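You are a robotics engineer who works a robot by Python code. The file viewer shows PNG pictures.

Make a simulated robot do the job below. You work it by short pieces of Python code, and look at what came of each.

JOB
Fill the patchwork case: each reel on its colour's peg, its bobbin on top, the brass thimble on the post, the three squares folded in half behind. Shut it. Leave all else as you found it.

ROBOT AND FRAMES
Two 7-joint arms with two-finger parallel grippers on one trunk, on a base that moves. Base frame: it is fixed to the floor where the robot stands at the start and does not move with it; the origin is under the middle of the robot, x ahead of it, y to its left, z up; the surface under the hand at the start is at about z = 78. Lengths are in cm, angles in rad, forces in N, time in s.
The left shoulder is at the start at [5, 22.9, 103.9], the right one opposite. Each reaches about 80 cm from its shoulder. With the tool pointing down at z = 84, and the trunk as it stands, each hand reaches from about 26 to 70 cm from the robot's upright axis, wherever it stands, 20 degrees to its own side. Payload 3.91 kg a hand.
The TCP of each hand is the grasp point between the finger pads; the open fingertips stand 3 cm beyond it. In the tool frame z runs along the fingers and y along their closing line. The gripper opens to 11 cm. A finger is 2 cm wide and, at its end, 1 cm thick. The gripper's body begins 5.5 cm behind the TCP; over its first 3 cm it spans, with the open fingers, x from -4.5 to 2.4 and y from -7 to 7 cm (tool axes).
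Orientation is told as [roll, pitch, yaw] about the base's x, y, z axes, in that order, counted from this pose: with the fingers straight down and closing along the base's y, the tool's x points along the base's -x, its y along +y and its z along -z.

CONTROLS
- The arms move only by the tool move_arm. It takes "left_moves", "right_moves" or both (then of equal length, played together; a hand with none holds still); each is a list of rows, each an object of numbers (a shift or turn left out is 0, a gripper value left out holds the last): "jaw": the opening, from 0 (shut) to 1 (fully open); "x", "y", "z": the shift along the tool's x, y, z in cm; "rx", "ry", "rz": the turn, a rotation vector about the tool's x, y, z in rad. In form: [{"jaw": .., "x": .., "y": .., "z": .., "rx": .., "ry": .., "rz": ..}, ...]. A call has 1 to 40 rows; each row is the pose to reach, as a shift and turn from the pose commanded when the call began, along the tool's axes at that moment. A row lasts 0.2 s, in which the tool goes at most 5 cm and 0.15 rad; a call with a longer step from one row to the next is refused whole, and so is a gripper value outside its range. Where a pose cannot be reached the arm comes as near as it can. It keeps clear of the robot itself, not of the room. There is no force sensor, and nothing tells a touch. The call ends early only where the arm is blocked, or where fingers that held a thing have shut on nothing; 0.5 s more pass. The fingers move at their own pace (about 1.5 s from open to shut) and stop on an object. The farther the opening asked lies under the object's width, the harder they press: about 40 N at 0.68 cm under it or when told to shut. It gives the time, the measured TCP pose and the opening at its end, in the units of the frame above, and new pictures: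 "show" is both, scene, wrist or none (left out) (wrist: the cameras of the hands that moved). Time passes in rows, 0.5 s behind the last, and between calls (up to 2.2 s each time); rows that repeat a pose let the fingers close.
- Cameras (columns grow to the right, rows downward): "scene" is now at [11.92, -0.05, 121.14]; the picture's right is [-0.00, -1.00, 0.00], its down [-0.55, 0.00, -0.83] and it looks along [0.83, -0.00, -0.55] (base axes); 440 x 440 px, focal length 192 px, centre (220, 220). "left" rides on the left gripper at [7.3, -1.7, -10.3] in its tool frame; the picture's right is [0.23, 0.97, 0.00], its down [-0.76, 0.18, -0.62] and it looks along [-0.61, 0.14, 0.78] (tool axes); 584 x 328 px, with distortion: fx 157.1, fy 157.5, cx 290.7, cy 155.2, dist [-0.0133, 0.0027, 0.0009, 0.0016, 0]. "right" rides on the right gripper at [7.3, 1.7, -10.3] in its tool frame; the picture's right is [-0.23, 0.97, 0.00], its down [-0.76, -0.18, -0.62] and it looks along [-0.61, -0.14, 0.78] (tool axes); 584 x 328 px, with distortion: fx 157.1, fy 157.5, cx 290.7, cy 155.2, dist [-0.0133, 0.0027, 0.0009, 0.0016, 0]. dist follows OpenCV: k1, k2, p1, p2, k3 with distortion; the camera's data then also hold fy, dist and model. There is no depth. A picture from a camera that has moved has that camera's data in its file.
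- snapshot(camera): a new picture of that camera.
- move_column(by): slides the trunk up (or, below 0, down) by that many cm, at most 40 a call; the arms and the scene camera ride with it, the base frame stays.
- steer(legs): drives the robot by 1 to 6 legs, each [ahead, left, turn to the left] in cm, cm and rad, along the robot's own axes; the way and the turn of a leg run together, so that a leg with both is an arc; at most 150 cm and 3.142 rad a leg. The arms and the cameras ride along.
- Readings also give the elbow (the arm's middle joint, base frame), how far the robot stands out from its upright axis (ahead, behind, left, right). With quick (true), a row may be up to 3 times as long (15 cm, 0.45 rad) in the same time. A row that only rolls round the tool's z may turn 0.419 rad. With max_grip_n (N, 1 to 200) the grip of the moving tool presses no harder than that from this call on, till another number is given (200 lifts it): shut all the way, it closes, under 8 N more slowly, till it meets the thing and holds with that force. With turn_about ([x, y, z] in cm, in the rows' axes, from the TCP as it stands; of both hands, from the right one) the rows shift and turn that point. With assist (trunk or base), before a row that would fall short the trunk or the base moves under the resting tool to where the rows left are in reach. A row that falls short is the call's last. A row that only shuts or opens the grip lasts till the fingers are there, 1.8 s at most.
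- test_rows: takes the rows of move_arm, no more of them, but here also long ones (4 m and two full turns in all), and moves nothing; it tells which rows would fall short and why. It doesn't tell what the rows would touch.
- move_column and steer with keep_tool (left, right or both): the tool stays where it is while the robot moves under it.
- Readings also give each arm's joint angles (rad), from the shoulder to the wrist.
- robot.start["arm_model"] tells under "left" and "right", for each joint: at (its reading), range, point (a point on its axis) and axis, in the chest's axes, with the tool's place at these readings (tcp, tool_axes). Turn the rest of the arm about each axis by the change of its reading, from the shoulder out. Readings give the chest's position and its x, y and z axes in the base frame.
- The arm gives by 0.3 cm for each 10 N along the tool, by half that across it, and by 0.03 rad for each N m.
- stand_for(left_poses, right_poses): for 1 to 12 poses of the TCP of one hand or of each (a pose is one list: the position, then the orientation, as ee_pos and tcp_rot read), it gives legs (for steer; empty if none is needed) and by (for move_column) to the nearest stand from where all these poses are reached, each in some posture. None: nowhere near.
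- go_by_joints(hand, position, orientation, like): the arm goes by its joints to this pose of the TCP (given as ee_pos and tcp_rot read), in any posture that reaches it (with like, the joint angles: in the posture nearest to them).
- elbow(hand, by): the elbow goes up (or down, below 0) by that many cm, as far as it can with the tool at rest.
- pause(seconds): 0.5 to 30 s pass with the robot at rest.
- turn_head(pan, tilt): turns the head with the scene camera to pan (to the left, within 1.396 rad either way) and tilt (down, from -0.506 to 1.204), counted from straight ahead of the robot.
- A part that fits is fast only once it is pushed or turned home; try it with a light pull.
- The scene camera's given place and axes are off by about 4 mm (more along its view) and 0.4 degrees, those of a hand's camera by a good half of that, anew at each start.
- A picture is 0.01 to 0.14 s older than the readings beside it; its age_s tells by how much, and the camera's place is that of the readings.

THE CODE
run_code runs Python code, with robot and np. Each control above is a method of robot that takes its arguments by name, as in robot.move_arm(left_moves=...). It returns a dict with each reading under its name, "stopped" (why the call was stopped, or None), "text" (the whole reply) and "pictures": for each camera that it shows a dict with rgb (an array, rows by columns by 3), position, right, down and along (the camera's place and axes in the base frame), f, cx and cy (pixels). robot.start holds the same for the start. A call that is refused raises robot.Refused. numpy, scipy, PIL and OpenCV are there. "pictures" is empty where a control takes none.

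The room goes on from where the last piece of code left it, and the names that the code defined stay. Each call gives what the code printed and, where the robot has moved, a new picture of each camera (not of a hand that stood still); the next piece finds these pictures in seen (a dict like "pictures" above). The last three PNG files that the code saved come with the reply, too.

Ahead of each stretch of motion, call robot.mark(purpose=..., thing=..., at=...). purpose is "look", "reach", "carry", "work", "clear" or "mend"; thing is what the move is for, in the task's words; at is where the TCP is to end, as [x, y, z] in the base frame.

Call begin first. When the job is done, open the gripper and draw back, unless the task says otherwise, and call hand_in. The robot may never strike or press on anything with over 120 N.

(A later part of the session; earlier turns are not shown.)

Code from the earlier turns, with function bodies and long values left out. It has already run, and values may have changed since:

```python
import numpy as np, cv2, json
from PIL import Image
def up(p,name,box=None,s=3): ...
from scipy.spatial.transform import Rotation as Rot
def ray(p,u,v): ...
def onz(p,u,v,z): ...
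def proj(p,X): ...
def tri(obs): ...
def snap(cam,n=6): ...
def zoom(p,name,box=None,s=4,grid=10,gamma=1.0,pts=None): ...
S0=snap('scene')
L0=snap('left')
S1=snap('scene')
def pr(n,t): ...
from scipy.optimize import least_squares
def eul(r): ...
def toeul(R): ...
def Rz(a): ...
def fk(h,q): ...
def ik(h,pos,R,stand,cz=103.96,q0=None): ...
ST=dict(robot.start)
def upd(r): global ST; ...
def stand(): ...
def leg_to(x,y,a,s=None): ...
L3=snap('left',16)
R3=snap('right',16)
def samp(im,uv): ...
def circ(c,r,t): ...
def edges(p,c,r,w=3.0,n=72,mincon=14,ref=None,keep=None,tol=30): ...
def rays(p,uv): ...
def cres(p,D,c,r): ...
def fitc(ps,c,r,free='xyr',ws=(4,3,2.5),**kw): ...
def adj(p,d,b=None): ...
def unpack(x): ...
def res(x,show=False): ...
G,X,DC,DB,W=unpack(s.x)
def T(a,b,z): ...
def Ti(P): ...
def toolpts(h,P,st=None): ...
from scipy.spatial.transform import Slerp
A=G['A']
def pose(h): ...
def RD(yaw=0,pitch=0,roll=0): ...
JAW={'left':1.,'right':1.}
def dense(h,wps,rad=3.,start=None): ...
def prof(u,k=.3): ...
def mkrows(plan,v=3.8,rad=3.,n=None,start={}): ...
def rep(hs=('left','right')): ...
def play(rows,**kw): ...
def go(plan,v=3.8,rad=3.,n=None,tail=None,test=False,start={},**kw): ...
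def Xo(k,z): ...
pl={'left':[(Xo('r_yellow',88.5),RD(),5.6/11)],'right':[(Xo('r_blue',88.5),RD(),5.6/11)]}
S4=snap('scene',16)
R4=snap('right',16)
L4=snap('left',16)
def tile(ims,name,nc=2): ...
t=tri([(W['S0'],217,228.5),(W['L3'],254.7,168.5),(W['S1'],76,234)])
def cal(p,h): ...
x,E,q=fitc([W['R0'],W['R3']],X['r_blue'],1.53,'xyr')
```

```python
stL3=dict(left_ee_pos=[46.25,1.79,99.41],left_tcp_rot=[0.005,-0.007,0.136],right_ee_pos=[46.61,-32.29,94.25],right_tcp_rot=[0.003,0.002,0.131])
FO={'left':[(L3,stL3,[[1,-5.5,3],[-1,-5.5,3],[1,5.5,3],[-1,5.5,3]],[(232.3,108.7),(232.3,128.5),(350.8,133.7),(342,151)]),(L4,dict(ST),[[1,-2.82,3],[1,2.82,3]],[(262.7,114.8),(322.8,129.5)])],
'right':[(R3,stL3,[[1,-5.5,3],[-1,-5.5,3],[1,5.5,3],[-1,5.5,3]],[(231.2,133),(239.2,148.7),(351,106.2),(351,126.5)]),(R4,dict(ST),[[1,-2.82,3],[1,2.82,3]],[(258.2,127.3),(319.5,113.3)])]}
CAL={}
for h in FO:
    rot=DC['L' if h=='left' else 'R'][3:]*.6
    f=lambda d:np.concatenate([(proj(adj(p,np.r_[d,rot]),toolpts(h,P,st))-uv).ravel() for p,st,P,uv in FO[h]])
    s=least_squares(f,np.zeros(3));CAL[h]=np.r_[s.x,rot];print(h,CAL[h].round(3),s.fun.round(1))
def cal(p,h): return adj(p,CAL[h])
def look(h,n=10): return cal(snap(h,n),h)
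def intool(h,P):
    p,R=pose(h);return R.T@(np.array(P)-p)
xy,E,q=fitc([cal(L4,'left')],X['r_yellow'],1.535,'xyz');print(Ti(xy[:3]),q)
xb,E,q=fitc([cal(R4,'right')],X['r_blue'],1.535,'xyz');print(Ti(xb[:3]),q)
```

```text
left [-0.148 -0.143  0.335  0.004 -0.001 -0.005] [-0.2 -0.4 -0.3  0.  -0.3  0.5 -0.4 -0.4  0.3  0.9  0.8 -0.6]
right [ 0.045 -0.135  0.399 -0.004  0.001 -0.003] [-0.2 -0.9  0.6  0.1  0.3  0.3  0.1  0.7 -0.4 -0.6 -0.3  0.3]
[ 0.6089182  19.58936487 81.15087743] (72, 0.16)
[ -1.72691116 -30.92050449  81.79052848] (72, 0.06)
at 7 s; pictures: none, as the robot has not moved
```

```python
gl=np.r_[xy[:2],82.5];gr=np.r_[xb[:2],83.1]
robot.mark(purpose='reach',thing='the yellow reel (left hand) and the blue reel (right hand)',at=list(gl))
r=go({'left':[(gl+[0,0,3],RD(),4.2/11),(gl,RD(),4.2/11)],'right':[(gr+[0,0,3],RD(),4.2/11),(gr,RD(),4.2/11)]},n=5,tail=[None,0],max_grip_n=10)
L5=look('left');R5=look('right')
tile([zoom(L5,None,(240,85,340,185),7,10,.7),zoom(R5,None,(240,85,340,185),7,10,.7)],'a.png')
xy5,E,q=fitc([L5],np.r_[xy[:2],81.3],1.535,'xyz');print(Ti(xy5[:3]),intool('left',xy5[:3]),q)
xb5,E,q=fitc([R5],np.r_[xb[:2],81.9],1.535,'xyz');print(Ti(xb5[:3]),intool('right',xb5[:3]),q)
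```

```text
left T [ 0.61 19.58 82.54] rot [ 0.002  0.    -0.002] open 2.78 elbowT [-13.8  45.3 107.1] q [ 1.74  0.84 -1.85  1.99  1.61 -1.38  1.12]
right T [ -1.69 -30.86  83.15] rot [0.    0.002 0.007] open 2.73 elbowT [-23.7 -51.2 103.7] q [ 1.56  1.25 -1.61  2.05 -1.6   1.52 -2.34]
t 10.1 chest z 103.98
[ 0.69476367 19.6292724  81.0039618 ] [-0.08188081  0.04809357  1.53613746] (46, 0.23)
[ -1.89873511 -31.00836209  82.33372731] [ 0.21292912 -0.14285392  0.81670018] (39, 0.48)
at 10 s; pictures: scene, right, left, a.png
```

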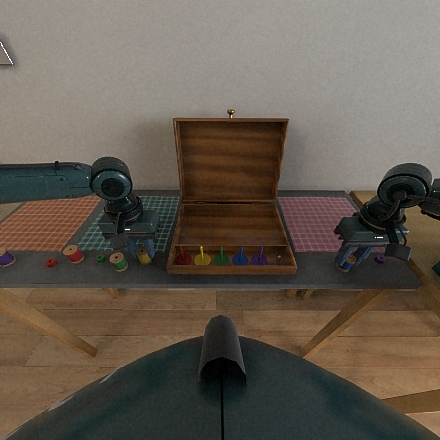

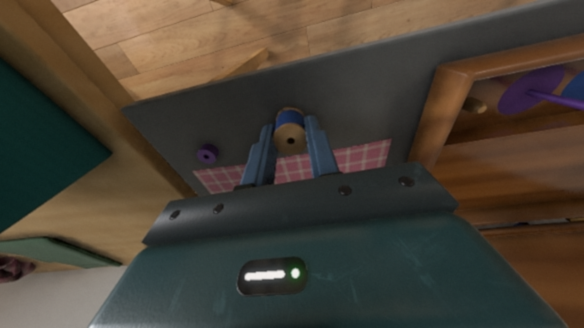

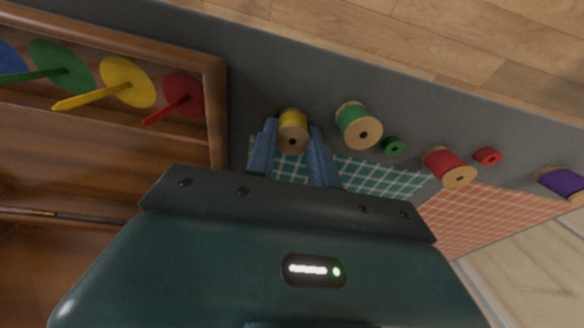

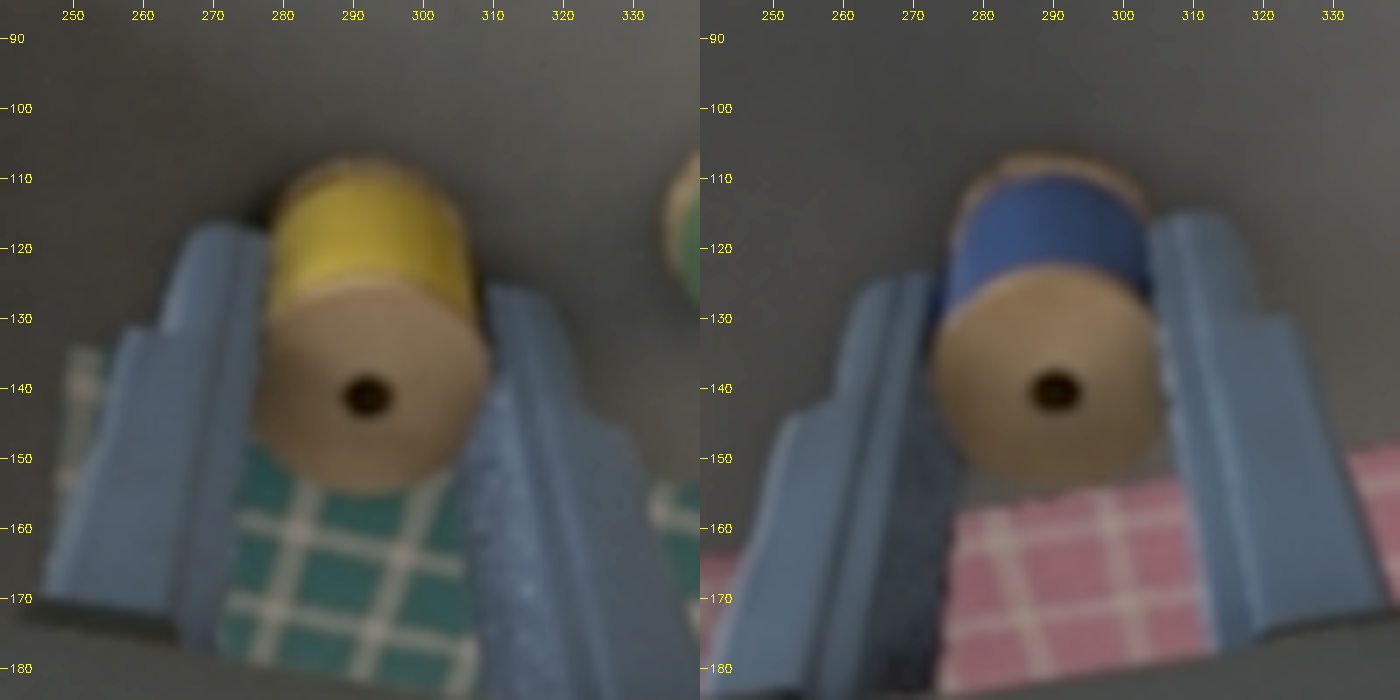

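```python
def hole(p,uv,R=6):
    g=(p['rgb'].astype(float)/255)**2.2;g=g.sum(2);c=np.array(uv,float)
    yy,xx=np.mgrid[:g.shape[0],:g.shape[1]]
    m=np.hypot(xx-c[0],yy-c[1])<R;i=np.argmin(np.where(m,cv2.GaussianBlur(g,(0,0),1),9));c=np.array([xx.flat[i],yy.flat[i]],float)
    for it in range(4):
        d=np.hypot(xx-c[0],yy-c[1]);ring=(d>R-1)&(d<R+.7)
        co=np.linalg.lstsq(np.c_[np.ones(ring.sum()),xx[ring]-c[0],yy[ring]-c[1]],g[ring],rcond=None)[0]
        m=d<R;bg=co[0]+co[1]*(xx[m]-c[0])+co[2]*(yy[m]-c[1]);w=np.clip(1-g[m]/bg-.15,0,.6)
        c=np.array([(w*xx[m]).sum(),(w*yy[m]).sum()])/w.sum()
    return c
ONPEG={}   # peg index -> top z of what stands there
def visible(p,P,h=None):
    o=Ti(p['position']);P=Ti(P);d=o-P
    q=P+d*(G['zw']+.1-P[2])/d[2]
    if P[2]<G['zw'] and not(-2.85<q[0]<3.0 and -16.7<q[1]<11.8): return False
    S=P+d*np.linspace(.005,.7,60)[:,None]
    for j in range(5):
        rr=np.hypot(S[:,0],S[:,1]-(2-j)*G['s'])
        if np.any((rr<.6)&(S[:,2]<84.8)&(S[:,2]>P[2]+.05)): return False
        if j in ONPEG and np.any((rr<1.85)&(S[:,2]<ONPEG[j]+.2)): return False
    if h:
        tp,R=p['tool'];Q=(S@Rz(A).T+[G['ox'],G['oy'],0]-tp)@R;op=p['open']/2
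        if np.any((np.abs(Q[:,0])<1.4)&(np.abs(Q[:,1])>op-.3)&(np.abs(Q[:,1])<op+2.1)&(Q[:,2]<3.3)): return False
        if p.get('held') and np.any((np.hypot(Q[:,0],Q[:,1])<p['held'][0]+.35)&(Q[:,2]<p['held'][2]+.3)&(Q[:,2]>p['held'][1]-.3)): return False
    return True
HELD={'left':None,'right':None}
def look(h,n=10):
    p=cal(snap(h,n),h);p.update(tool=pose(h),open=ST[h+'_opening'],held=HELD[h],hand=h);return p
def pnp(p,d0=None,pts=[],show=True):
    h=p['hand'];d=np.zeros(6) if d0 is None else d0.copy()
    for w in(6,4,3,2.5):
        q=adj(p,d);E=[]
        for j in range(5):
            c=X['disc%d'%j];uv=proj(q,c)
            if not(10<uv[0]<574 and 10<uv[1]<190): continue
            ref=np.median(samp(q['rgb'].astype(float),proj(q,np.array([z for z in circ(c,1.75,np.linspace(0,6.28,40)) if visible(q,z,h)] or [c,c]).reshape(-1,3)).reshape(-1,2)),0)
            e=edges(q,c,G['rd'],w,ref=ref,keep=lambda t:visible(q,circ(c,G['rd'],np.array([t]))[0],h))
            if len(e)>5: E.append((j,e))
        def f(v):
            q=adj(p,v)
            r=[cres(q,rays(q,e),X['disc%d'%j],G['rd'])*2 for j,e in E]+[(proj(q,P)-uv)*4 for P,uv in pts]
            return np.concatenate(r+[np.tile(v/np.r_[[.8]*3,[.008]*3],4)/2])
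        s=least_squares(f,d,loss='cauchy',f_scale=1.0 if w<5 else 3,x_scale=np.r_[[.1]*3,[.005]*3]);d=s.x
    q=adj(p,d);q['d']=d;q['E']=E
    if show: print('pnp',[(j,len(e)) for j,e in E],'med',np.median(np.abs(s.fun[:-24])/2).round(2),'cam shiftT',(Ti(q['position'])-Ti(p['position'])).round(2),'rot',d[3:].round(4))
    return q
def incam(p,P): return np.stack([p['right'],p['down'],p['along']])@(np.array(P)-p['position'])
def fromcam(p,c): return p['position']+np.stack([p['right'],p['down'],p['along']],1)@c
def dshift(p,v): return np.r_[np.stack([p['right'],p['down'],p['along']])@(Rz(A)@np.array(v)),0,0,0]
HELD={'left':(1.53,1.3,5.3),'right':(1.53,1.2,5.2)}
L5=look('left');R5=look('right')
ql=pnp(L5,dshift(L5,[0,-.1,.7]));qr=pnp(R5,dshift(R5,[.3,.2,.1]))
def over(q,name,box=None,s=3,extra=[]):
    P=[X['top%d'%j] for j in range(5)]+[X['disc%d'%j] for j in range(5)]+list(extra)
    return zoom(q,name,box,s,10 if s>4 else 20,.7,np.vstack([proj(q,P)]+[e for j,e in q.get('E',[])]))
tile([over(ql,None,(0,20,330,170),4),over(qr,None,(254,20,584,170),4)],'a.png',1)
for h,p4,p5,q,uv4,uv5 in[('left',L4,L5,ql,(292,115),(292,141)),('right',R4,R5,qr,(288,112),(290,140))]:
    a=hole(p4,uv4,5);b=hole(p5,uv5,6);t=tri([(cal(p4,h),*a),(p5,*b)]);print(h,a,b,Ti(t[0]).round(2),t[1],intool(h,t[0]).round(2))
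    P=onz(q,*b,G['zr']);print(' by pnp',Ti(P).round(2),intool(h,fromcam(p5,incam(q,P))).round(2))
```

```text
pnp [(0, 39), (1, 49), (2, 44)] med 0.17 cam shiftT [ 0.26 -0.13  0.52] rot [ 0.0154 -0.0079 -0.0105]
pnp [(4, 55)] med 0.06 cam shiftT [ 0.53  0.74 -0.18] rot [0.005  0.0008 0.0012]
left [292.3358352  114.90086646] [291.96063359 141.21906862] [ 0.66 19.62 81.07] [0.01, 0.01] [-0.05  0.04  1.47]
 by pnp [ 0.41 19.26 82.06] [ 0.32 -0.04  0.89]
right [288.14562288 111.9190193 ] [290.41952809 140.58532926] [ -1.82 -30.85  82.09] [0.04, 0.04] [0.13 0.01 1.06]
 by pnp [ -1.44 -30.02  82.06] [0.24 0.08 0.88]
at 10 s; pictures: a.png
```

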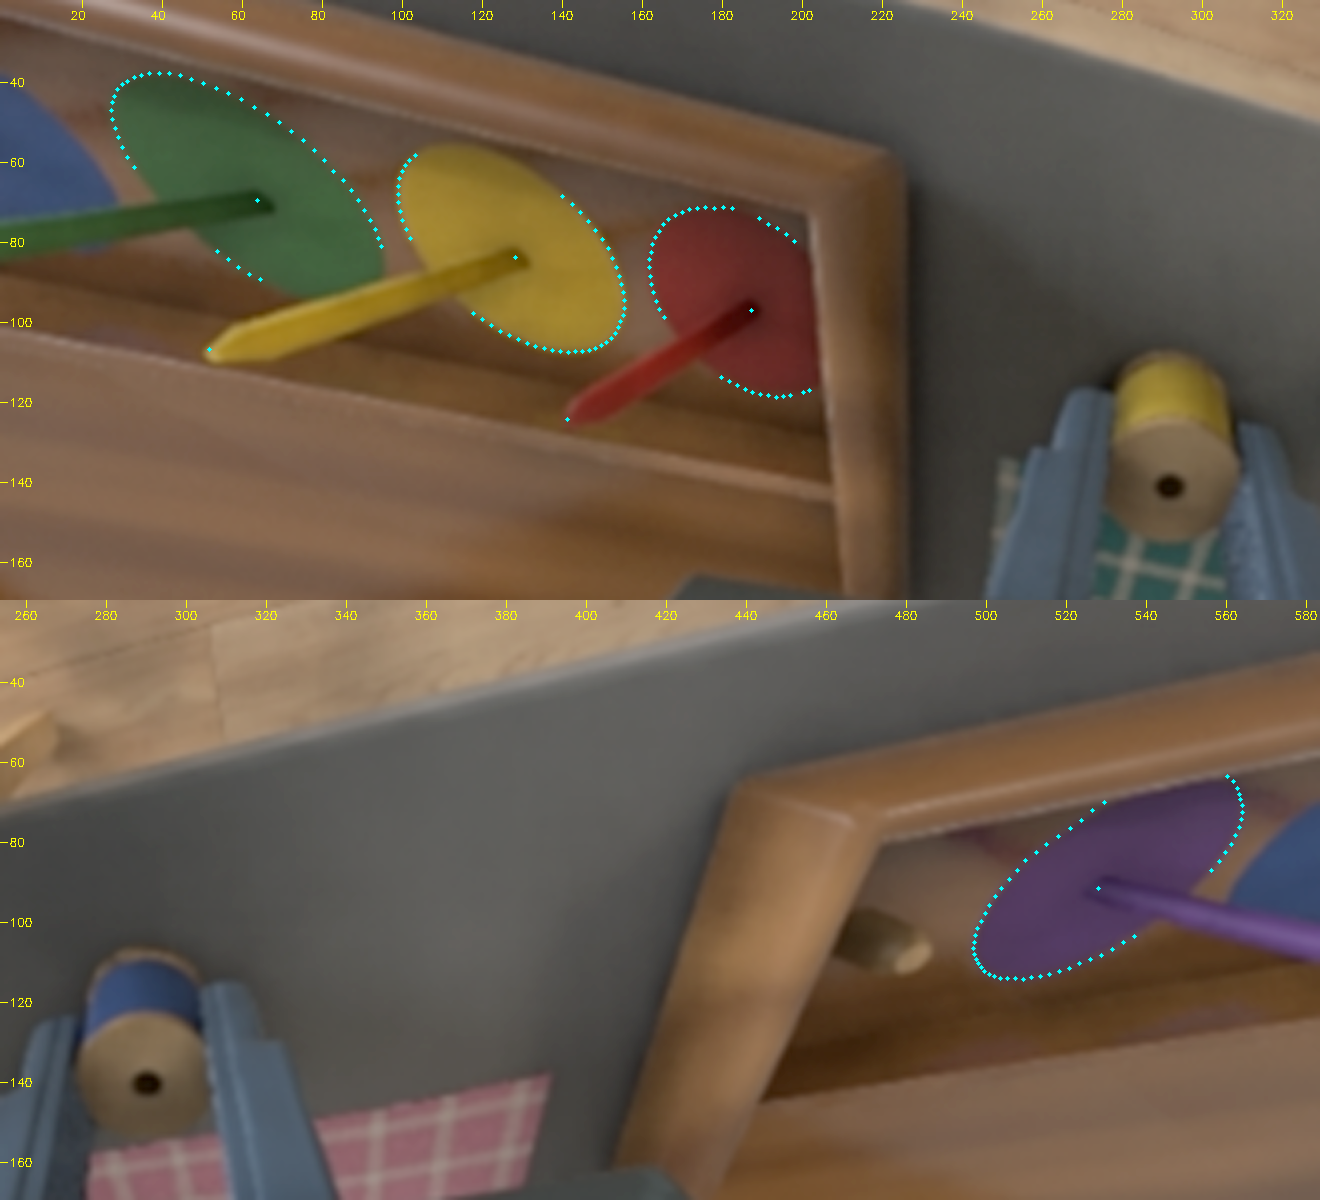

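```python
INH={'left':np.array([-0.06,0.04,1.49]),'right':np.array([0.12,0.01,1.08])}
OFF={'left':np.array([0.1,0.15,-0.95]),'right':np.array([-0.35,-0.2,0.0])}   # told minus model, table axes
def TT(h,a,b,z): return T(*(np.array([a,b,z])+OFF[h]))
pL=pose('left')[0];pR=pose('right')[0]
hv=TT('left',0,4.8,90.9)
robot.mark(purpose='carry',thing='the yellow reel to the yellow peg; the blue reel toward the blue peg',at=list(hv))
r=go({'left':[(np.r_[pL[:2],91.5],RD()),(hv,RD())],'right':[(np.r_[pR[:2],92],RD()),(TT('right',0,-15,92),RD())]},rad=4)
L6=look('left');R6=look('right')
tile([zoom(L6,None,(170,30,420,170),5,10,.7),zoom(R6,None,(230,20,480,160),5,10,.7)],'a.png',1)
```

```text
left T [ 0.13  4.94 89.93] rot [ 0.    -0.002 -0.001] open 2.78 elbowT [ -7.5  33.9 111.7] q [ 1.85  0.41 -1.73  1.82  1.81 -1.46  1.38]
right T [ -0.35 -15.21  92.06] rot [ 0.005 -0.005 -0.002] open 2.73 elbowT [-12.3 -42.7 107.5] q [ 1.72  0.78 -1.5   1.99 -1.41  1.67 -1.91]
t 12.7 chest z 103.94
at 13 s; pictures: scene, right, left, a.png
```

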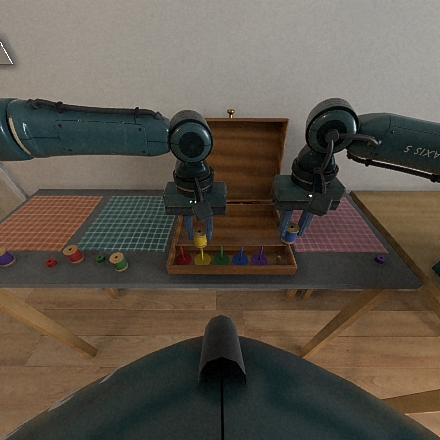

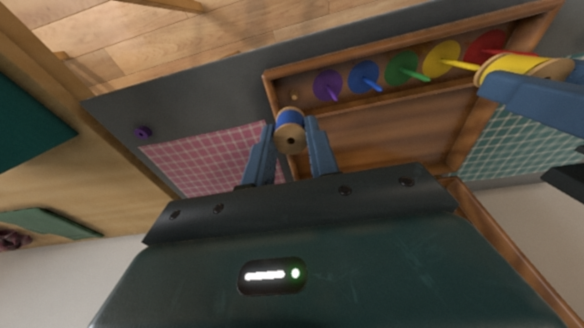

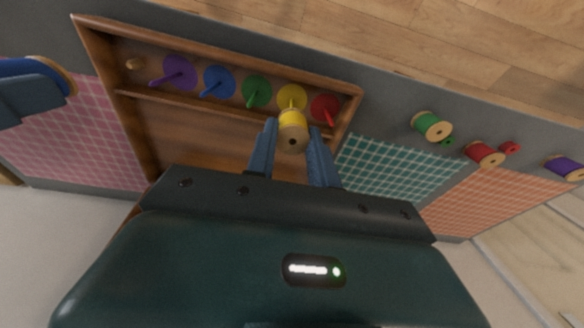

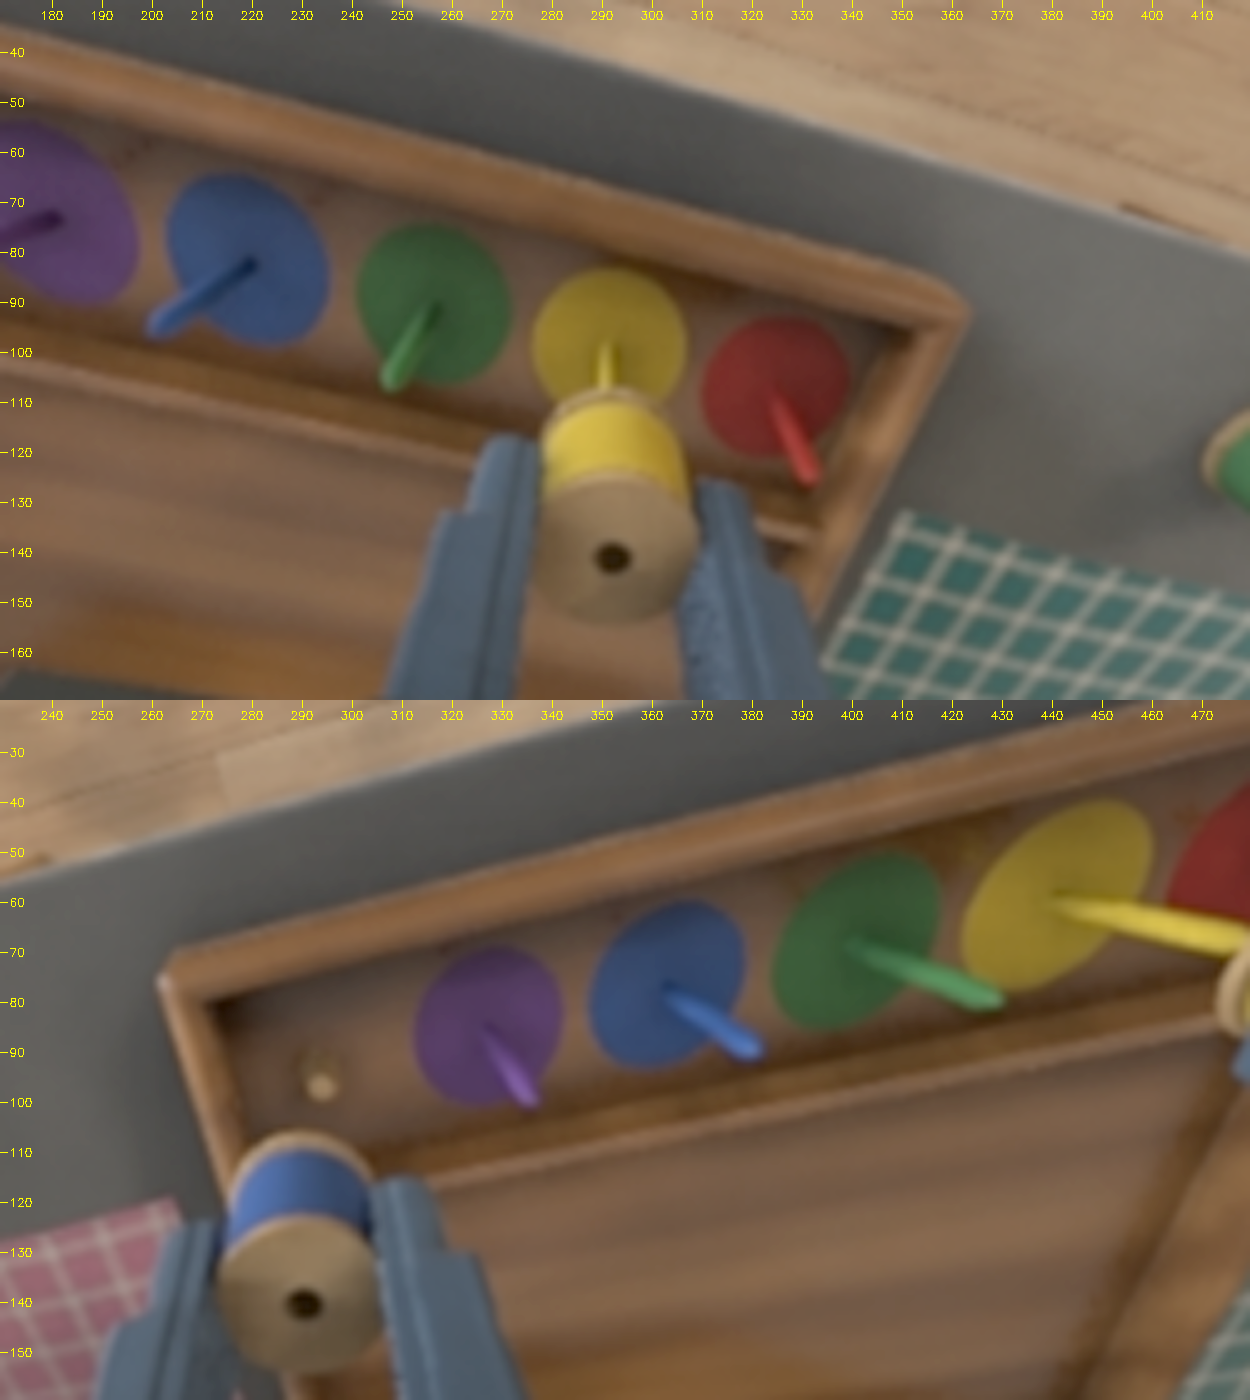

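```python
LOOSE={'r_green','r_red','r_purple','b_red','b_green','b_purple'}
def pnp(p,d0=None,pts=[],show=True,use=range(5),loose=True,rs=.006):
    h=p['hand'];d=np.r_[dshift(p,-OFF[h]) if d0 is None else d0,np.zeros(5)]
    for w in(6,4,3,2.5):
        q=adj(p,d[:6]);E=[];pp=list(pts)
        for j in use:
            c=X['disc%d'%j];uv=proj(q,c)
            if not(10<uv[0]<574 and 10<uv[1]<190): continue
            vv=[z for z in circ(c,1.8,np.linspace(0,6.28,40)) if visible(q,z,h)]
            if len(vv)<3: continue
            ref=np.median(samp(q['rgb'].astype(float),proj(q,np.array(vv))),0)
            e=edges(q,c,G['rd'],w if j not in ONPEG else min(w,2.5),ref=ref,keep=lambda t:visible(q,circ(c,G['rd'],np.array([t]))[0],h))
            if len(e)>12: E.append((j,e))
        if loose and w<4:
            for k in LOOSE:
                uv=proj(q,X[k])
                if 20<uv[0]<560 and 15<uv[1]<170 and np.linalg.norm(X[k]-q['position'])<42:
                    c=hole(q,uv,4.5 if k[0]=='r' else 3.5)
                    if np.linalg.norm(c-uv)<3: pp.append((X[k],c))
        def f(v):
            q=adj(p,v[:6])
            r=[(cres(q,rays(q,e),X['disc%d'%j],G['rd'])-v[6+j])*2 for j,e in E]+[np.tile((proj(q,P)-uv),3) for P,uv in pp]
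            return np.concatenate(r+[np.tile(v/np.r_[[1.5]*3,[rs]*3,[.4]*5],4)/2])
        s=least_squares(f,d,loss='cauchy',f_scale=1.0 if w<5 else 3,x_scale=np.r_[[.1]*3,[.005]*3,[.3]*5]);d=s.x
    q=adj(p,d[:6]);q['d']=d[:6];q['E']=E;q['pp']=pp
    if show: print('pnp',[(j,len(e)) for j,e in E],'pts',[(proj(q,P)-uv).round(1).tolist() for P,uv in pp],'med',np.median(np.abs(s.fun[:-44])/2).round(2),'OFF',(-Ti(q['position'])+Ti(p['position'])).round(2),'rot',d[3:6].round(4),'bias',d[6:].round(2))
    return q
def told2model(p,q,P): return fromcam(q,incam(p,P))
ql=pnp(L6);qr=pnp(R6,use=[1,2,3,4])
top=told2model(L6,ql,toolpts('left',INH['left'])[0]);print('reel top in model',Ti(top).round(3),hole(L6,(292,141)))
print('tcp in model',Ti(told2model(L6,ql,pose('left')[0])).round(2))
bot=circ(top-[0,0,3.86],1.52,np.linspace(0,6.28,30));tp=circ(top,1.52,np.linspace(0,6.28,30))
tile([over(ql,None,(190,60,370,170),7,list(bot)),over(qr,None,(400,20,584,130),7,list(bot)+list(tp))],'a.png',1)
```

```text
pnp [(0, 63), (1, 47), (2, 63), (3, 63), (4, 64)] pts [[0.0, -0.0], [0.2, -0.2], [0.2, -0.1]] med 0.06 OFF [ 0.11  0.11 -0.83] rot [ 0.0008  0.0021 -0.0036] bias [0.08 0.33 0.12 0.15 0.16]
pnp [(1, 51), (2, 64), (3, 64), (4, 63)] pts [[-0.1, -0.6]] med 0.06 OFF [-0.26 -0.23 -0.23] rot [ 0.0002  0.0009 -0.0014] bias [-0.    0.23  0.09  0.14  0.16]
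reel top in model [6.7000e-02 4.8940e+00 8.9264e+01] [292.1603436  141.24742738]
tcp in model [1.000e-02 4.860e+00 9.075e+01]
at 13 s; pictures: a.png
```

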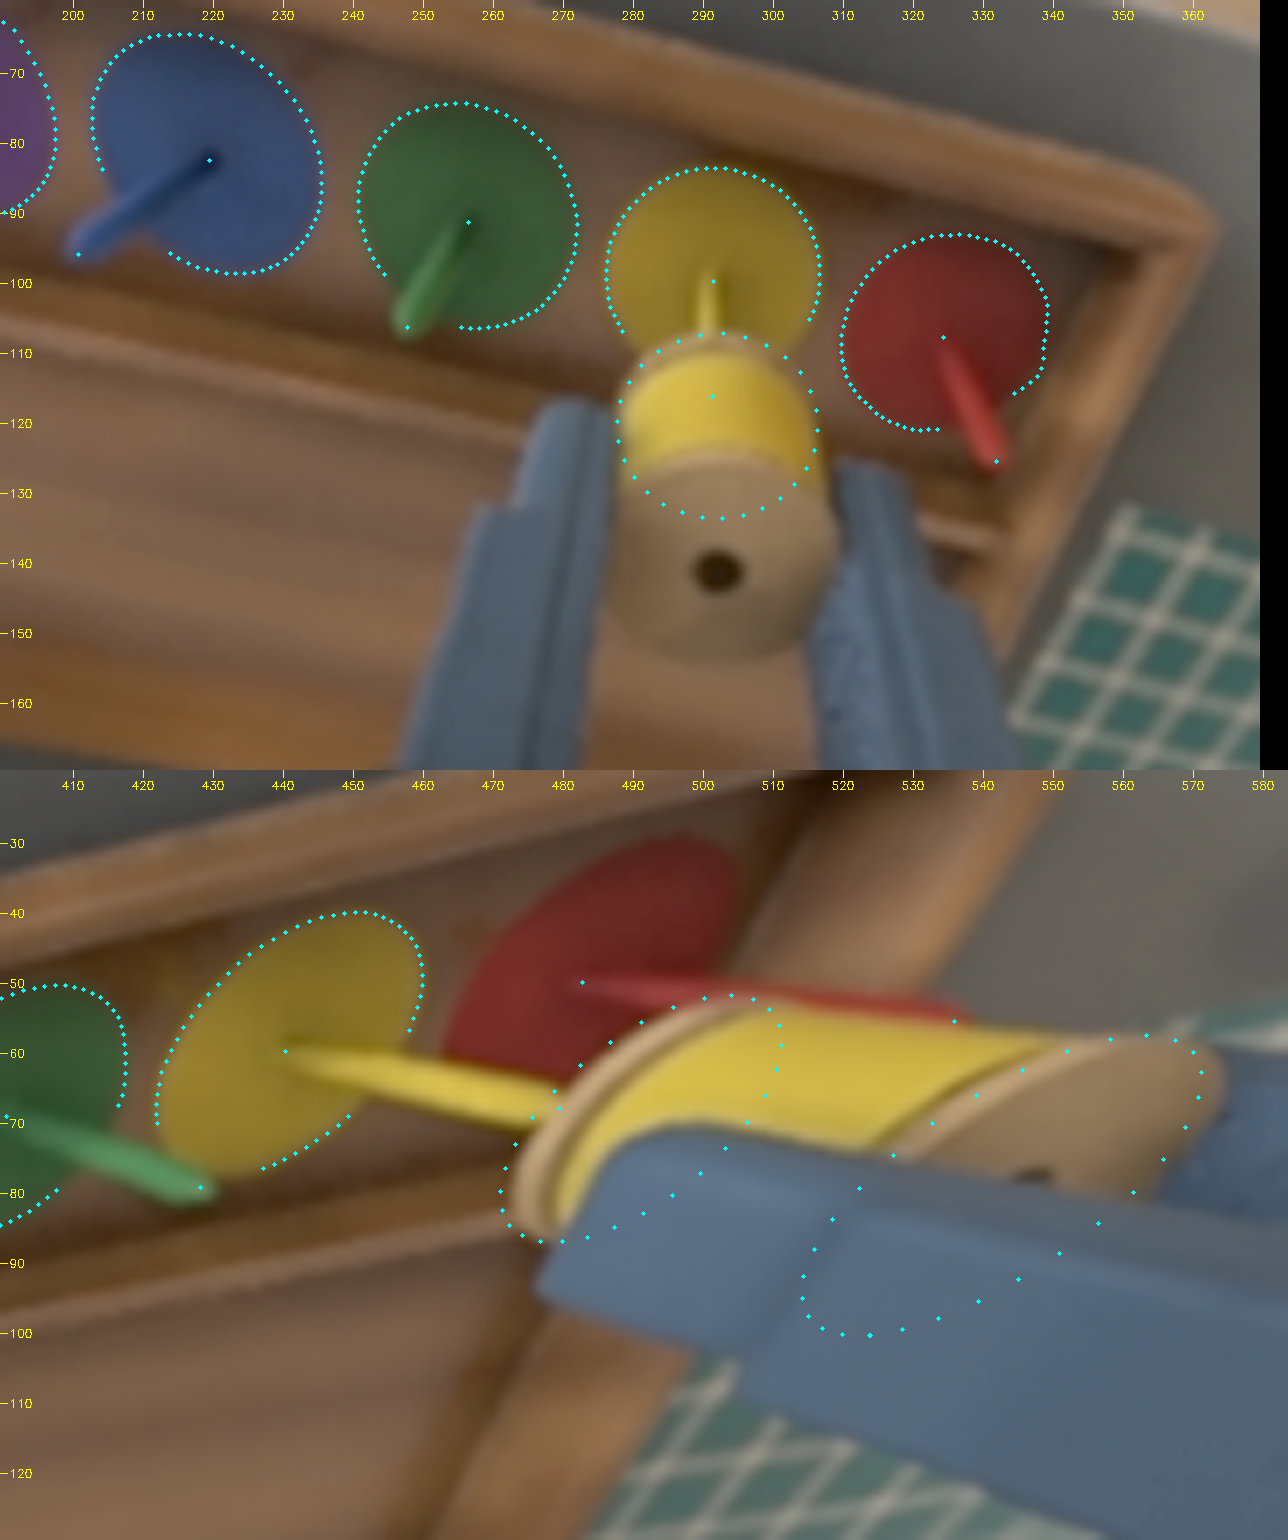

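```python
def relrows(h,lst,R=None):
    p,R0_=pose(h);rows=[]
    rv=Rot.from_matrix(R0_.T@R).as_rotvec() if R is not None else np.zeros(3)
    for v in lst:
        d=R0_.T@(Rz(A)@np.array(v[:3],float));x=dict(x=float(d[0]),y=float(d[1]),z=float(d[2]),rx=float(rv[0]),ry=float(rv[1]),rz=float(rv[2]))
        if len(v)>3: x['jaw']=float(v[3])
        rows.append(x)
    return rows
def insert(h,c,gap,total,**kw):
    zs=[max(gap-.5,0.)*.7,max(gap-.15,0.05),gap+.3,gap+.8]
    zs=[z for z in zs if z<total-.2]
    rest=total-zs[-1];n=max(1,int(np.ceil(rest/1.3)))
    zs+=[zs[-1]+rest*prof((i+1)/(n+1),.25) for i in range(n+1)] if rest>1 else [total]
    return play({h+'_moves':relrows(h,[(c[0],c[1],-z) for z in zs])},**kw)
robot.mark(purpose='carry',thing='the yellow reel down onto the yellow peg',at=list(pose('left')[0]-[0,0,6.35]))
r=insert('left',(-0.02,-0.09),0.95,6.35)
L7=look('left');R7=look('right');ONPEG[1]=82.95
ql=pnp(L7,use=[0,2,3,4]);top=told2model(L7,ql,toolpts('left',INH['left'])[0]);print(Ti(top).round(2),hole(L7,(292,141)))
tile([zoom(L7,None,(190,70,370,170),7,10,.7),zoom(R7,None,(400,20,584,130),7,10,.7)],'a.png',1)
```

```text
left T [ 0.13  4.85 83.63] rot [ 0.    -0.002 -0.002] open 2.78 elbowT [ -6.6  33.5 108.7] q [ 1.75  0.39 -1.82  1.83  1.69 -1.36  1.4 ]
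t 14.9 chest z 103.96
pnp [(0, 35), (2, 44), (3, 64), (4, 64)] pts [[-1.7, -2.6], [1.0, -0.1]] med 0.06 OFF [-0.03  0.1  -0.83] rot [ 0.0043  0.0024 -0.0043] bias [0.11 0.   0.25 0.21 0.25]
[ 0.17  4.8  82.94] [287.97213369 144.50194442]
at 15 s; pictures: scene, left, a.png
```

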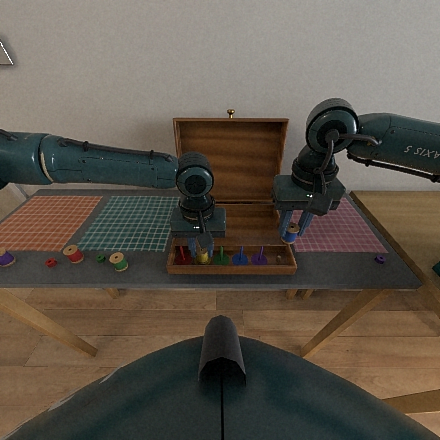

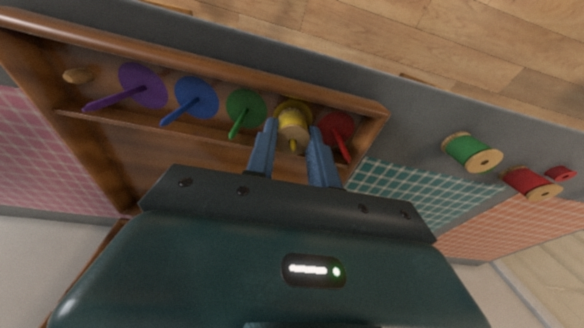

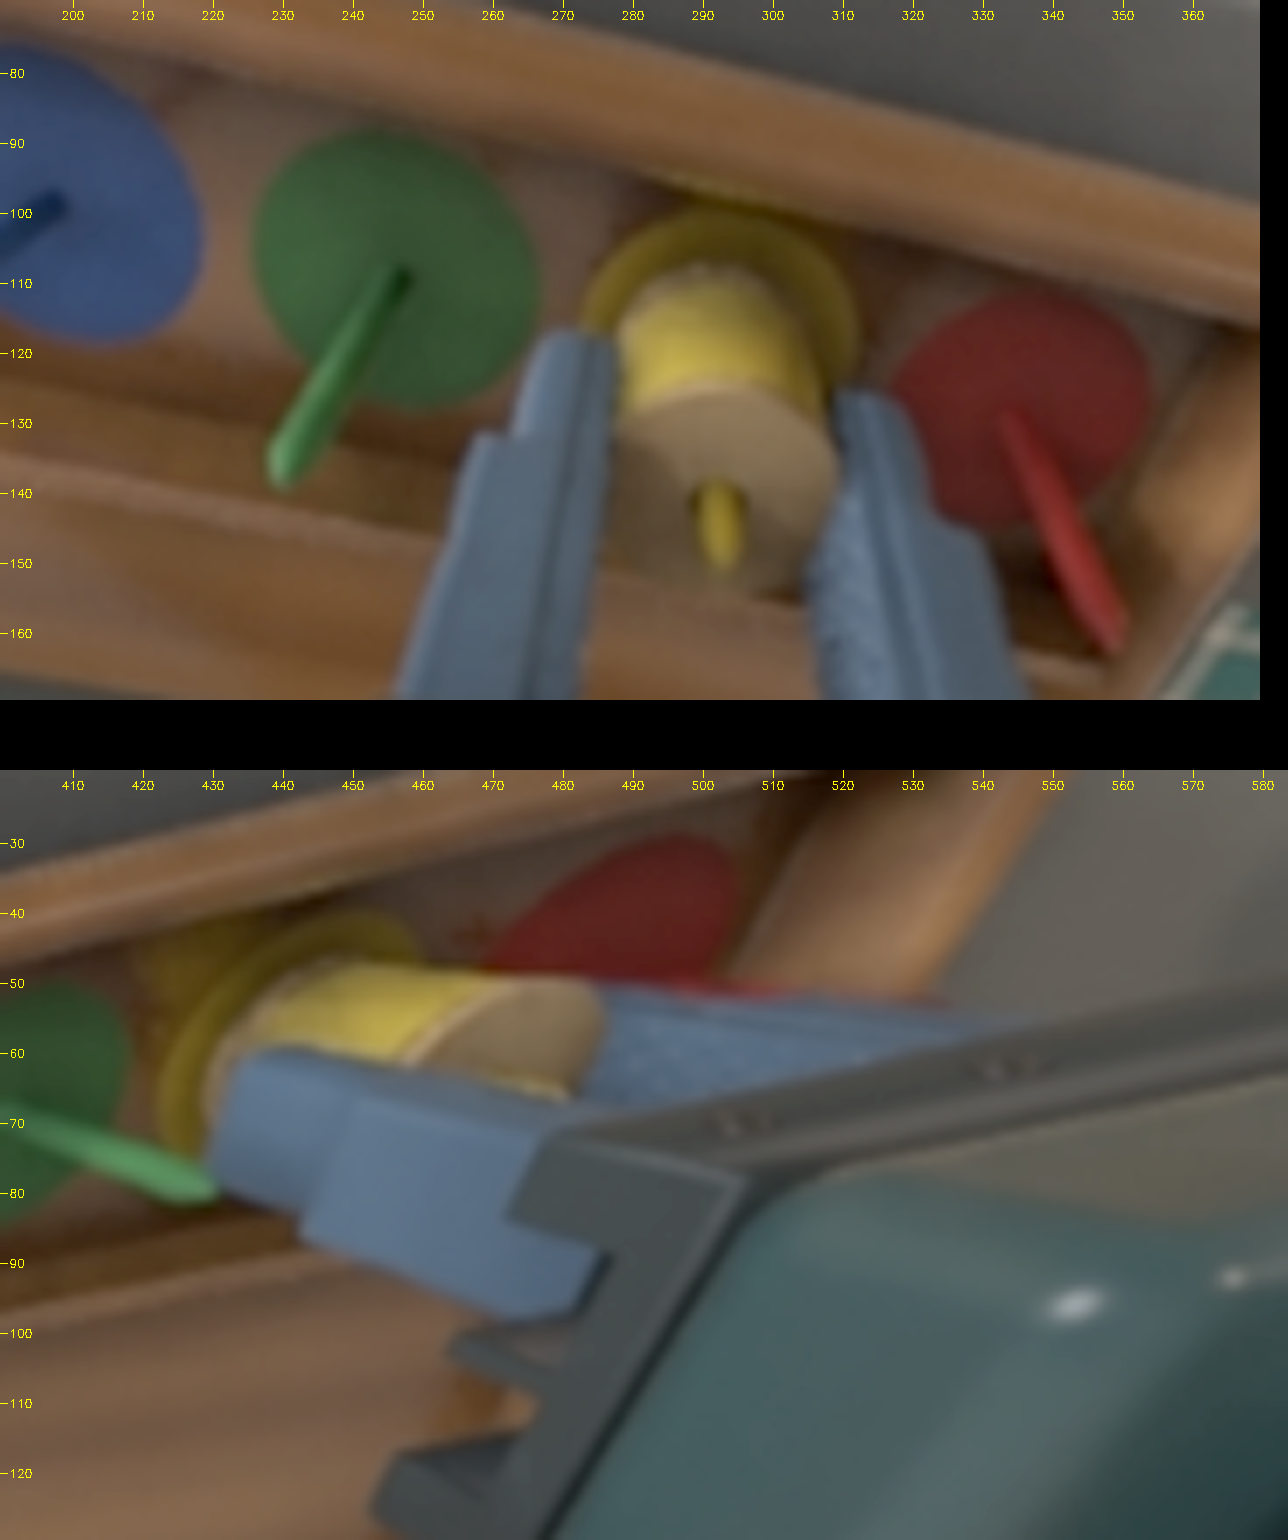

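```python
def go2(plan,pre=None,post=None,v=3.8,rad=3.,n=None,**kw):
    # pre: {hand: jaw} opened at rest first
    if pre:
        for h,j in pre.items(): JAW[h]=j
    rows=mkrows(plan,v,rad,n)
    for k in rows:
        h=k[:-6]
        if pre: rows[k]=[dict(jaw=float(JAW[h]))]+rows[k]
        if post:
            x=dict(rows[k][-1]);rows[k].append(dict(x));x['jaw']=float(post.get(h,x['jaw']));rows[k].append(x)
    return play(rows,**kw)
def Xt(h,k,z): 
    a=Ti(X[k]);return TT(h,a[0],a[1],z)
HELD['left']=None;OFF['left']=np.array([.1,.13,-.88]);OFF['right']=np.array([-.25,-.22,-.15])
pL=pose('left')[0]
tg=Xt('left','r_green',88.5)
robot.mark(purpose='reach',thing='the green reel (left hand), while the right carries the blue reel over the blue peg',at=list(tg))
r=go2({'left':[(pL+[0,0,5.6],RD()),(tg,RD(),4.3/11)],'right':[(TT('right',0,-4.8,90.4),RD())]},pre={'left':3.7/11},rad=2.5)
L8=look('left');R8=look('right')
qr=pnp(R8,use=[0,2,3,4]);top=told2model(R8,qr,toolpts('right',INH['right'])[0]);print('reel top',Ti(top).round(3),hole(R8,(290,140)))
bot=circ(top-[0,0,3.86],1.52,np.linspace(0,6.28,30))
xg,E,q=fitc([L8],Xt('left','r_green',82.06),1.545,'xyz');print(Ti(xg[:3]),q)
tile([over(qr,None,(220,50,400,160),7,list(bot)),zoom(L8,None,(220,70,400,170),7,10,.7,E[0])],'a.png',1)
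```

```text
left T [-1.53 25.21 87.58] rot [-0.002  0.006  0.006] open 4.26 elbowT [-19.2  49.4 108.2] q [ 1.86  1.06 -1.81  2.08  1.7  -1.51  1.01]
right T [-0.23 -5.03 90.23] rot [-0.004 -0.004 -0.004] open 2.73 elbowT [ -7.  -34.2 107.6] q [ 1.7   0.45 -1.54  1.86 -1.44  1.62 -1.73]
t 17.8 chest z 103.89
pnp [(0, 49), (2, 62), (3, 45), (4, 46)] pts [] med 0.06 OFF [-0.2  -0.25 -0.2 ] rot [-0.0002  0.0022 -0.0052] bias [0.13 0.   0.09 0.12 0.13]
reel top [-0.131 -4.75  89.347] [290.55765945 140.47603768]
[-1.44777666 25.23278382 81.20184411] (72, 0.13)
at 18 s; pictures: scene, right, left, a.png
```

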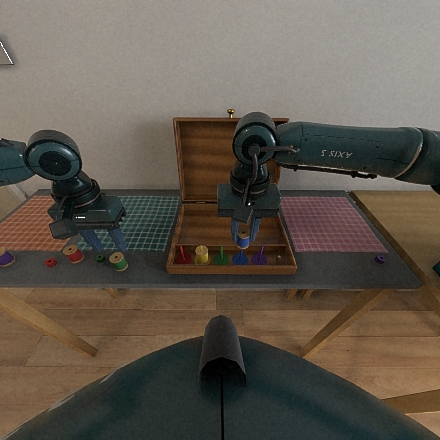

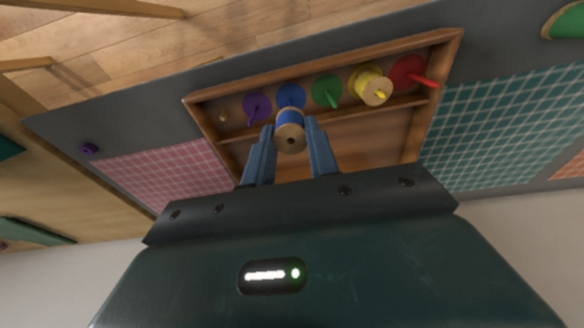

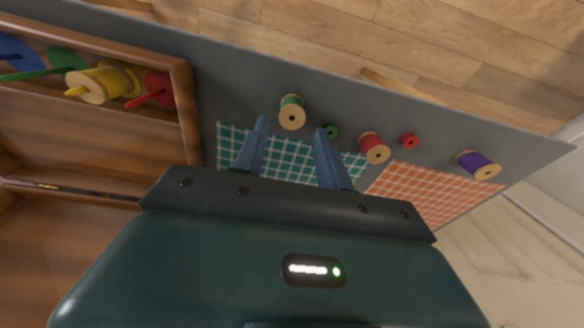

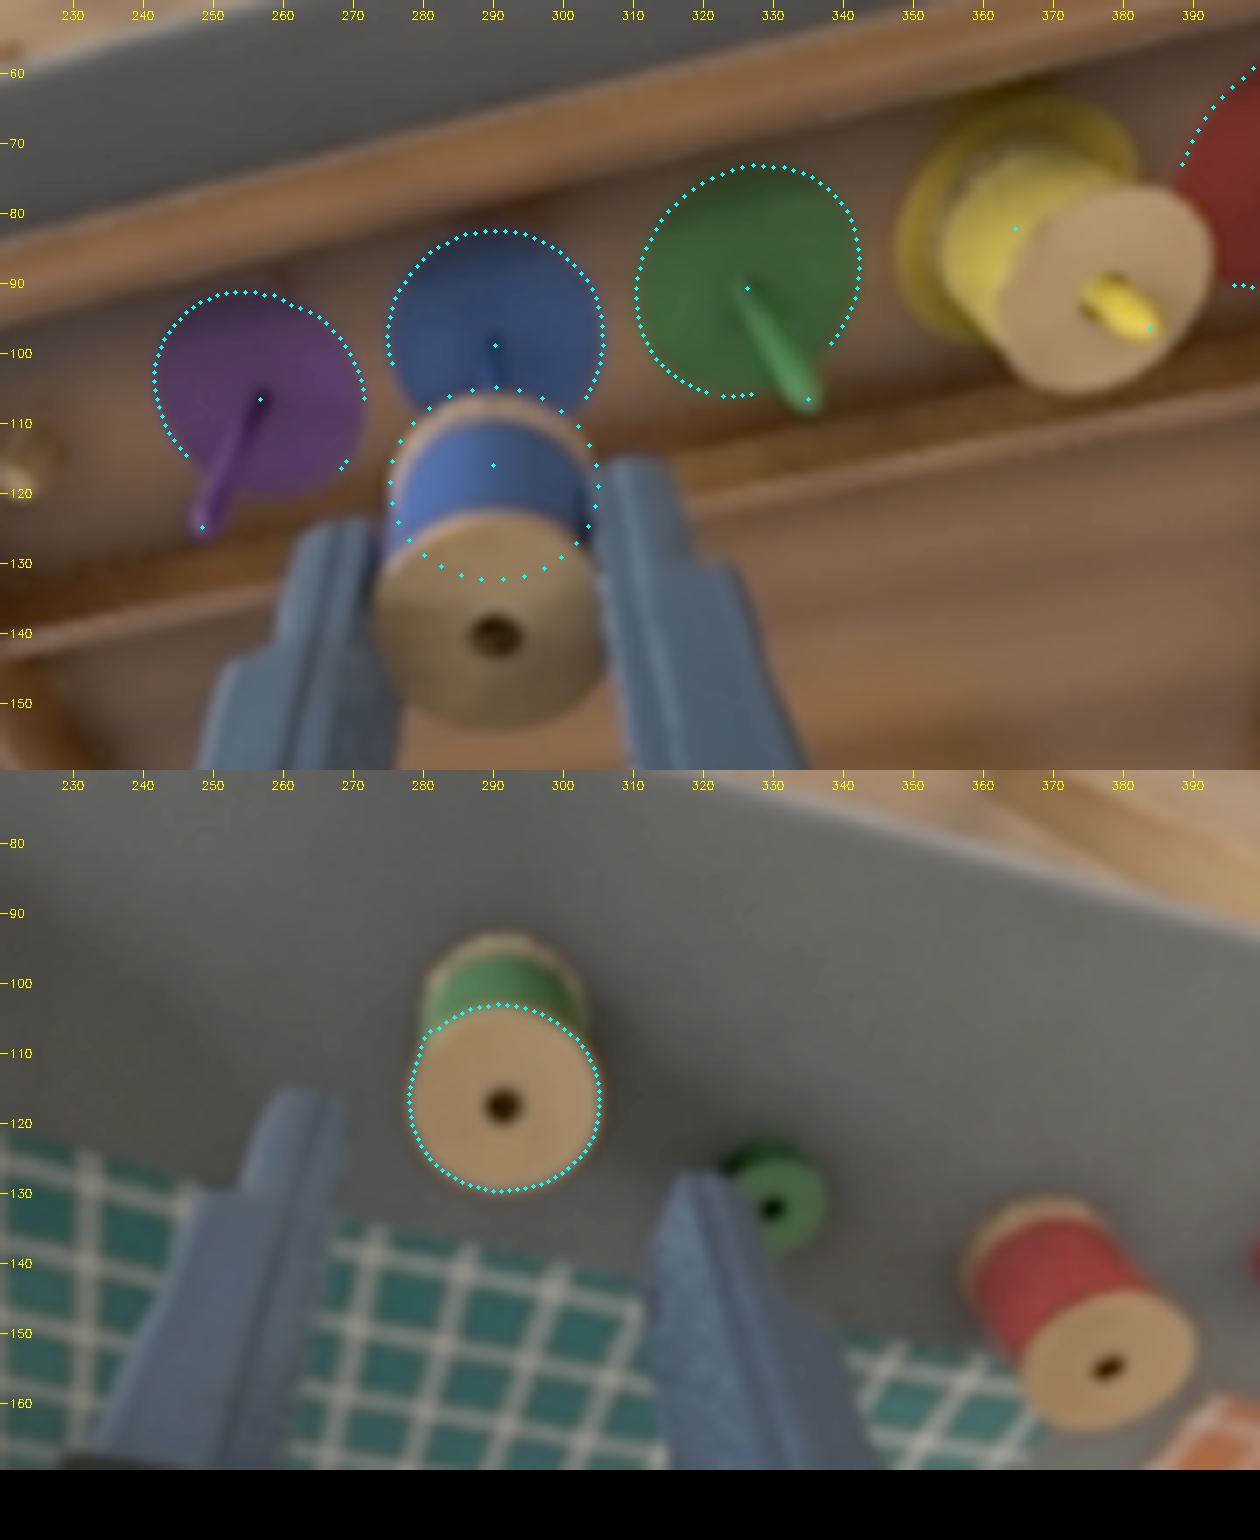

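```python
def insrows(h,c,gap,total):
    zs=[max(gap-.5,0.)*.7,max(gap-.15,0.05),gap+.3,gap+.8]
    zs=[z for z in zs if z<total-.2]
    rest=total-zs[-1];n=max(1,int(np.ceil(rest/1.3)))
    zs+=[zs[-1]+rest*prof((i+1)/(n+1),.25) for i in range(n+1)] if rest>1 else [total]
    return relrows(h,[(c[0],c[1],-z) for z in zs])
def both(L,R,**kw):
    n=max(len(L),len(R));L=L+[dict(L[-1]) for i in range(n-len(L))];R=R+[dict(R[-1]) for i in range(n-len(R))]
    return play(dict(left_moves=L,right_moves=R),**kw)
def closing(rows,j=0): return rows+[dict(rows[-1]),dict(rows[-1],jaw=float(j))]
gl=np.r_[xg[:2],82.6]
Rr=insrows('right',(.07,-.02),.95,6.4)
Lr=closing(mkrows({'left':[(gl+[0,0,3],RD(),4.2/11),(gl,RD(),4.2/11)]},n=len(Rr)-1)['left_moves'])
robot.mark(purpose='carry',thing='the blue reel down onto the blue peg, while the left hand takes the green reel',at=list(pose('right')[0]-[0,0,6.4]))
r=both(Lr,Rr)
HELD['left']=(1.53,1.3,5.3)
L9=look('left');R9=look('right')
def inhand(h,p0,p1,g0=(291,117),g1=(292,141),R0=5,R1=6):
    a=hole(p0,g0,R0);b=hole(p1,g1,R1);t=tri([(p0,*a),(p1,*b)]);v=intool(h,t[0]);print(h,a.round(1),b.round(1),'T',Ti(t[0]).round(2),t[1],'in tool',v.round(2));return t[0],b
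P,b=inhand('left',L8,L9)
tile([zoom(R9,None,(220,70,400,170),7,10,.7),zoom(L9,None,(220,70,400,170),7,10,.7)],'a.png',1)
```

```text
left T [-1.4  25.23 82.61] rot [-0.002 -0.006 -0.002] open 2.94 elbowT [-18.7  49.3 106.7] q [ 1.77  1.05 -1.88  2.08  1.58 -1.4   1.01]
right T [-0.15 -5.05 83.95] rot [-0.004  0.004 -0.004] open 2.73 elbowT [ -6.8 -34.3 104.4] q [ 1.59  0.45 -1.62  1.86 -1.56  1.53 -1.73]
t 21.1 chest z 103.94
left [291.5 117.5] [291.6 141.8] T [-1.63 25.17 81.69] [0.01, 0.01] in tool [ 0.24 -0.06  0.91]
at 21 s; pictures: scene, right, left, a.png
```

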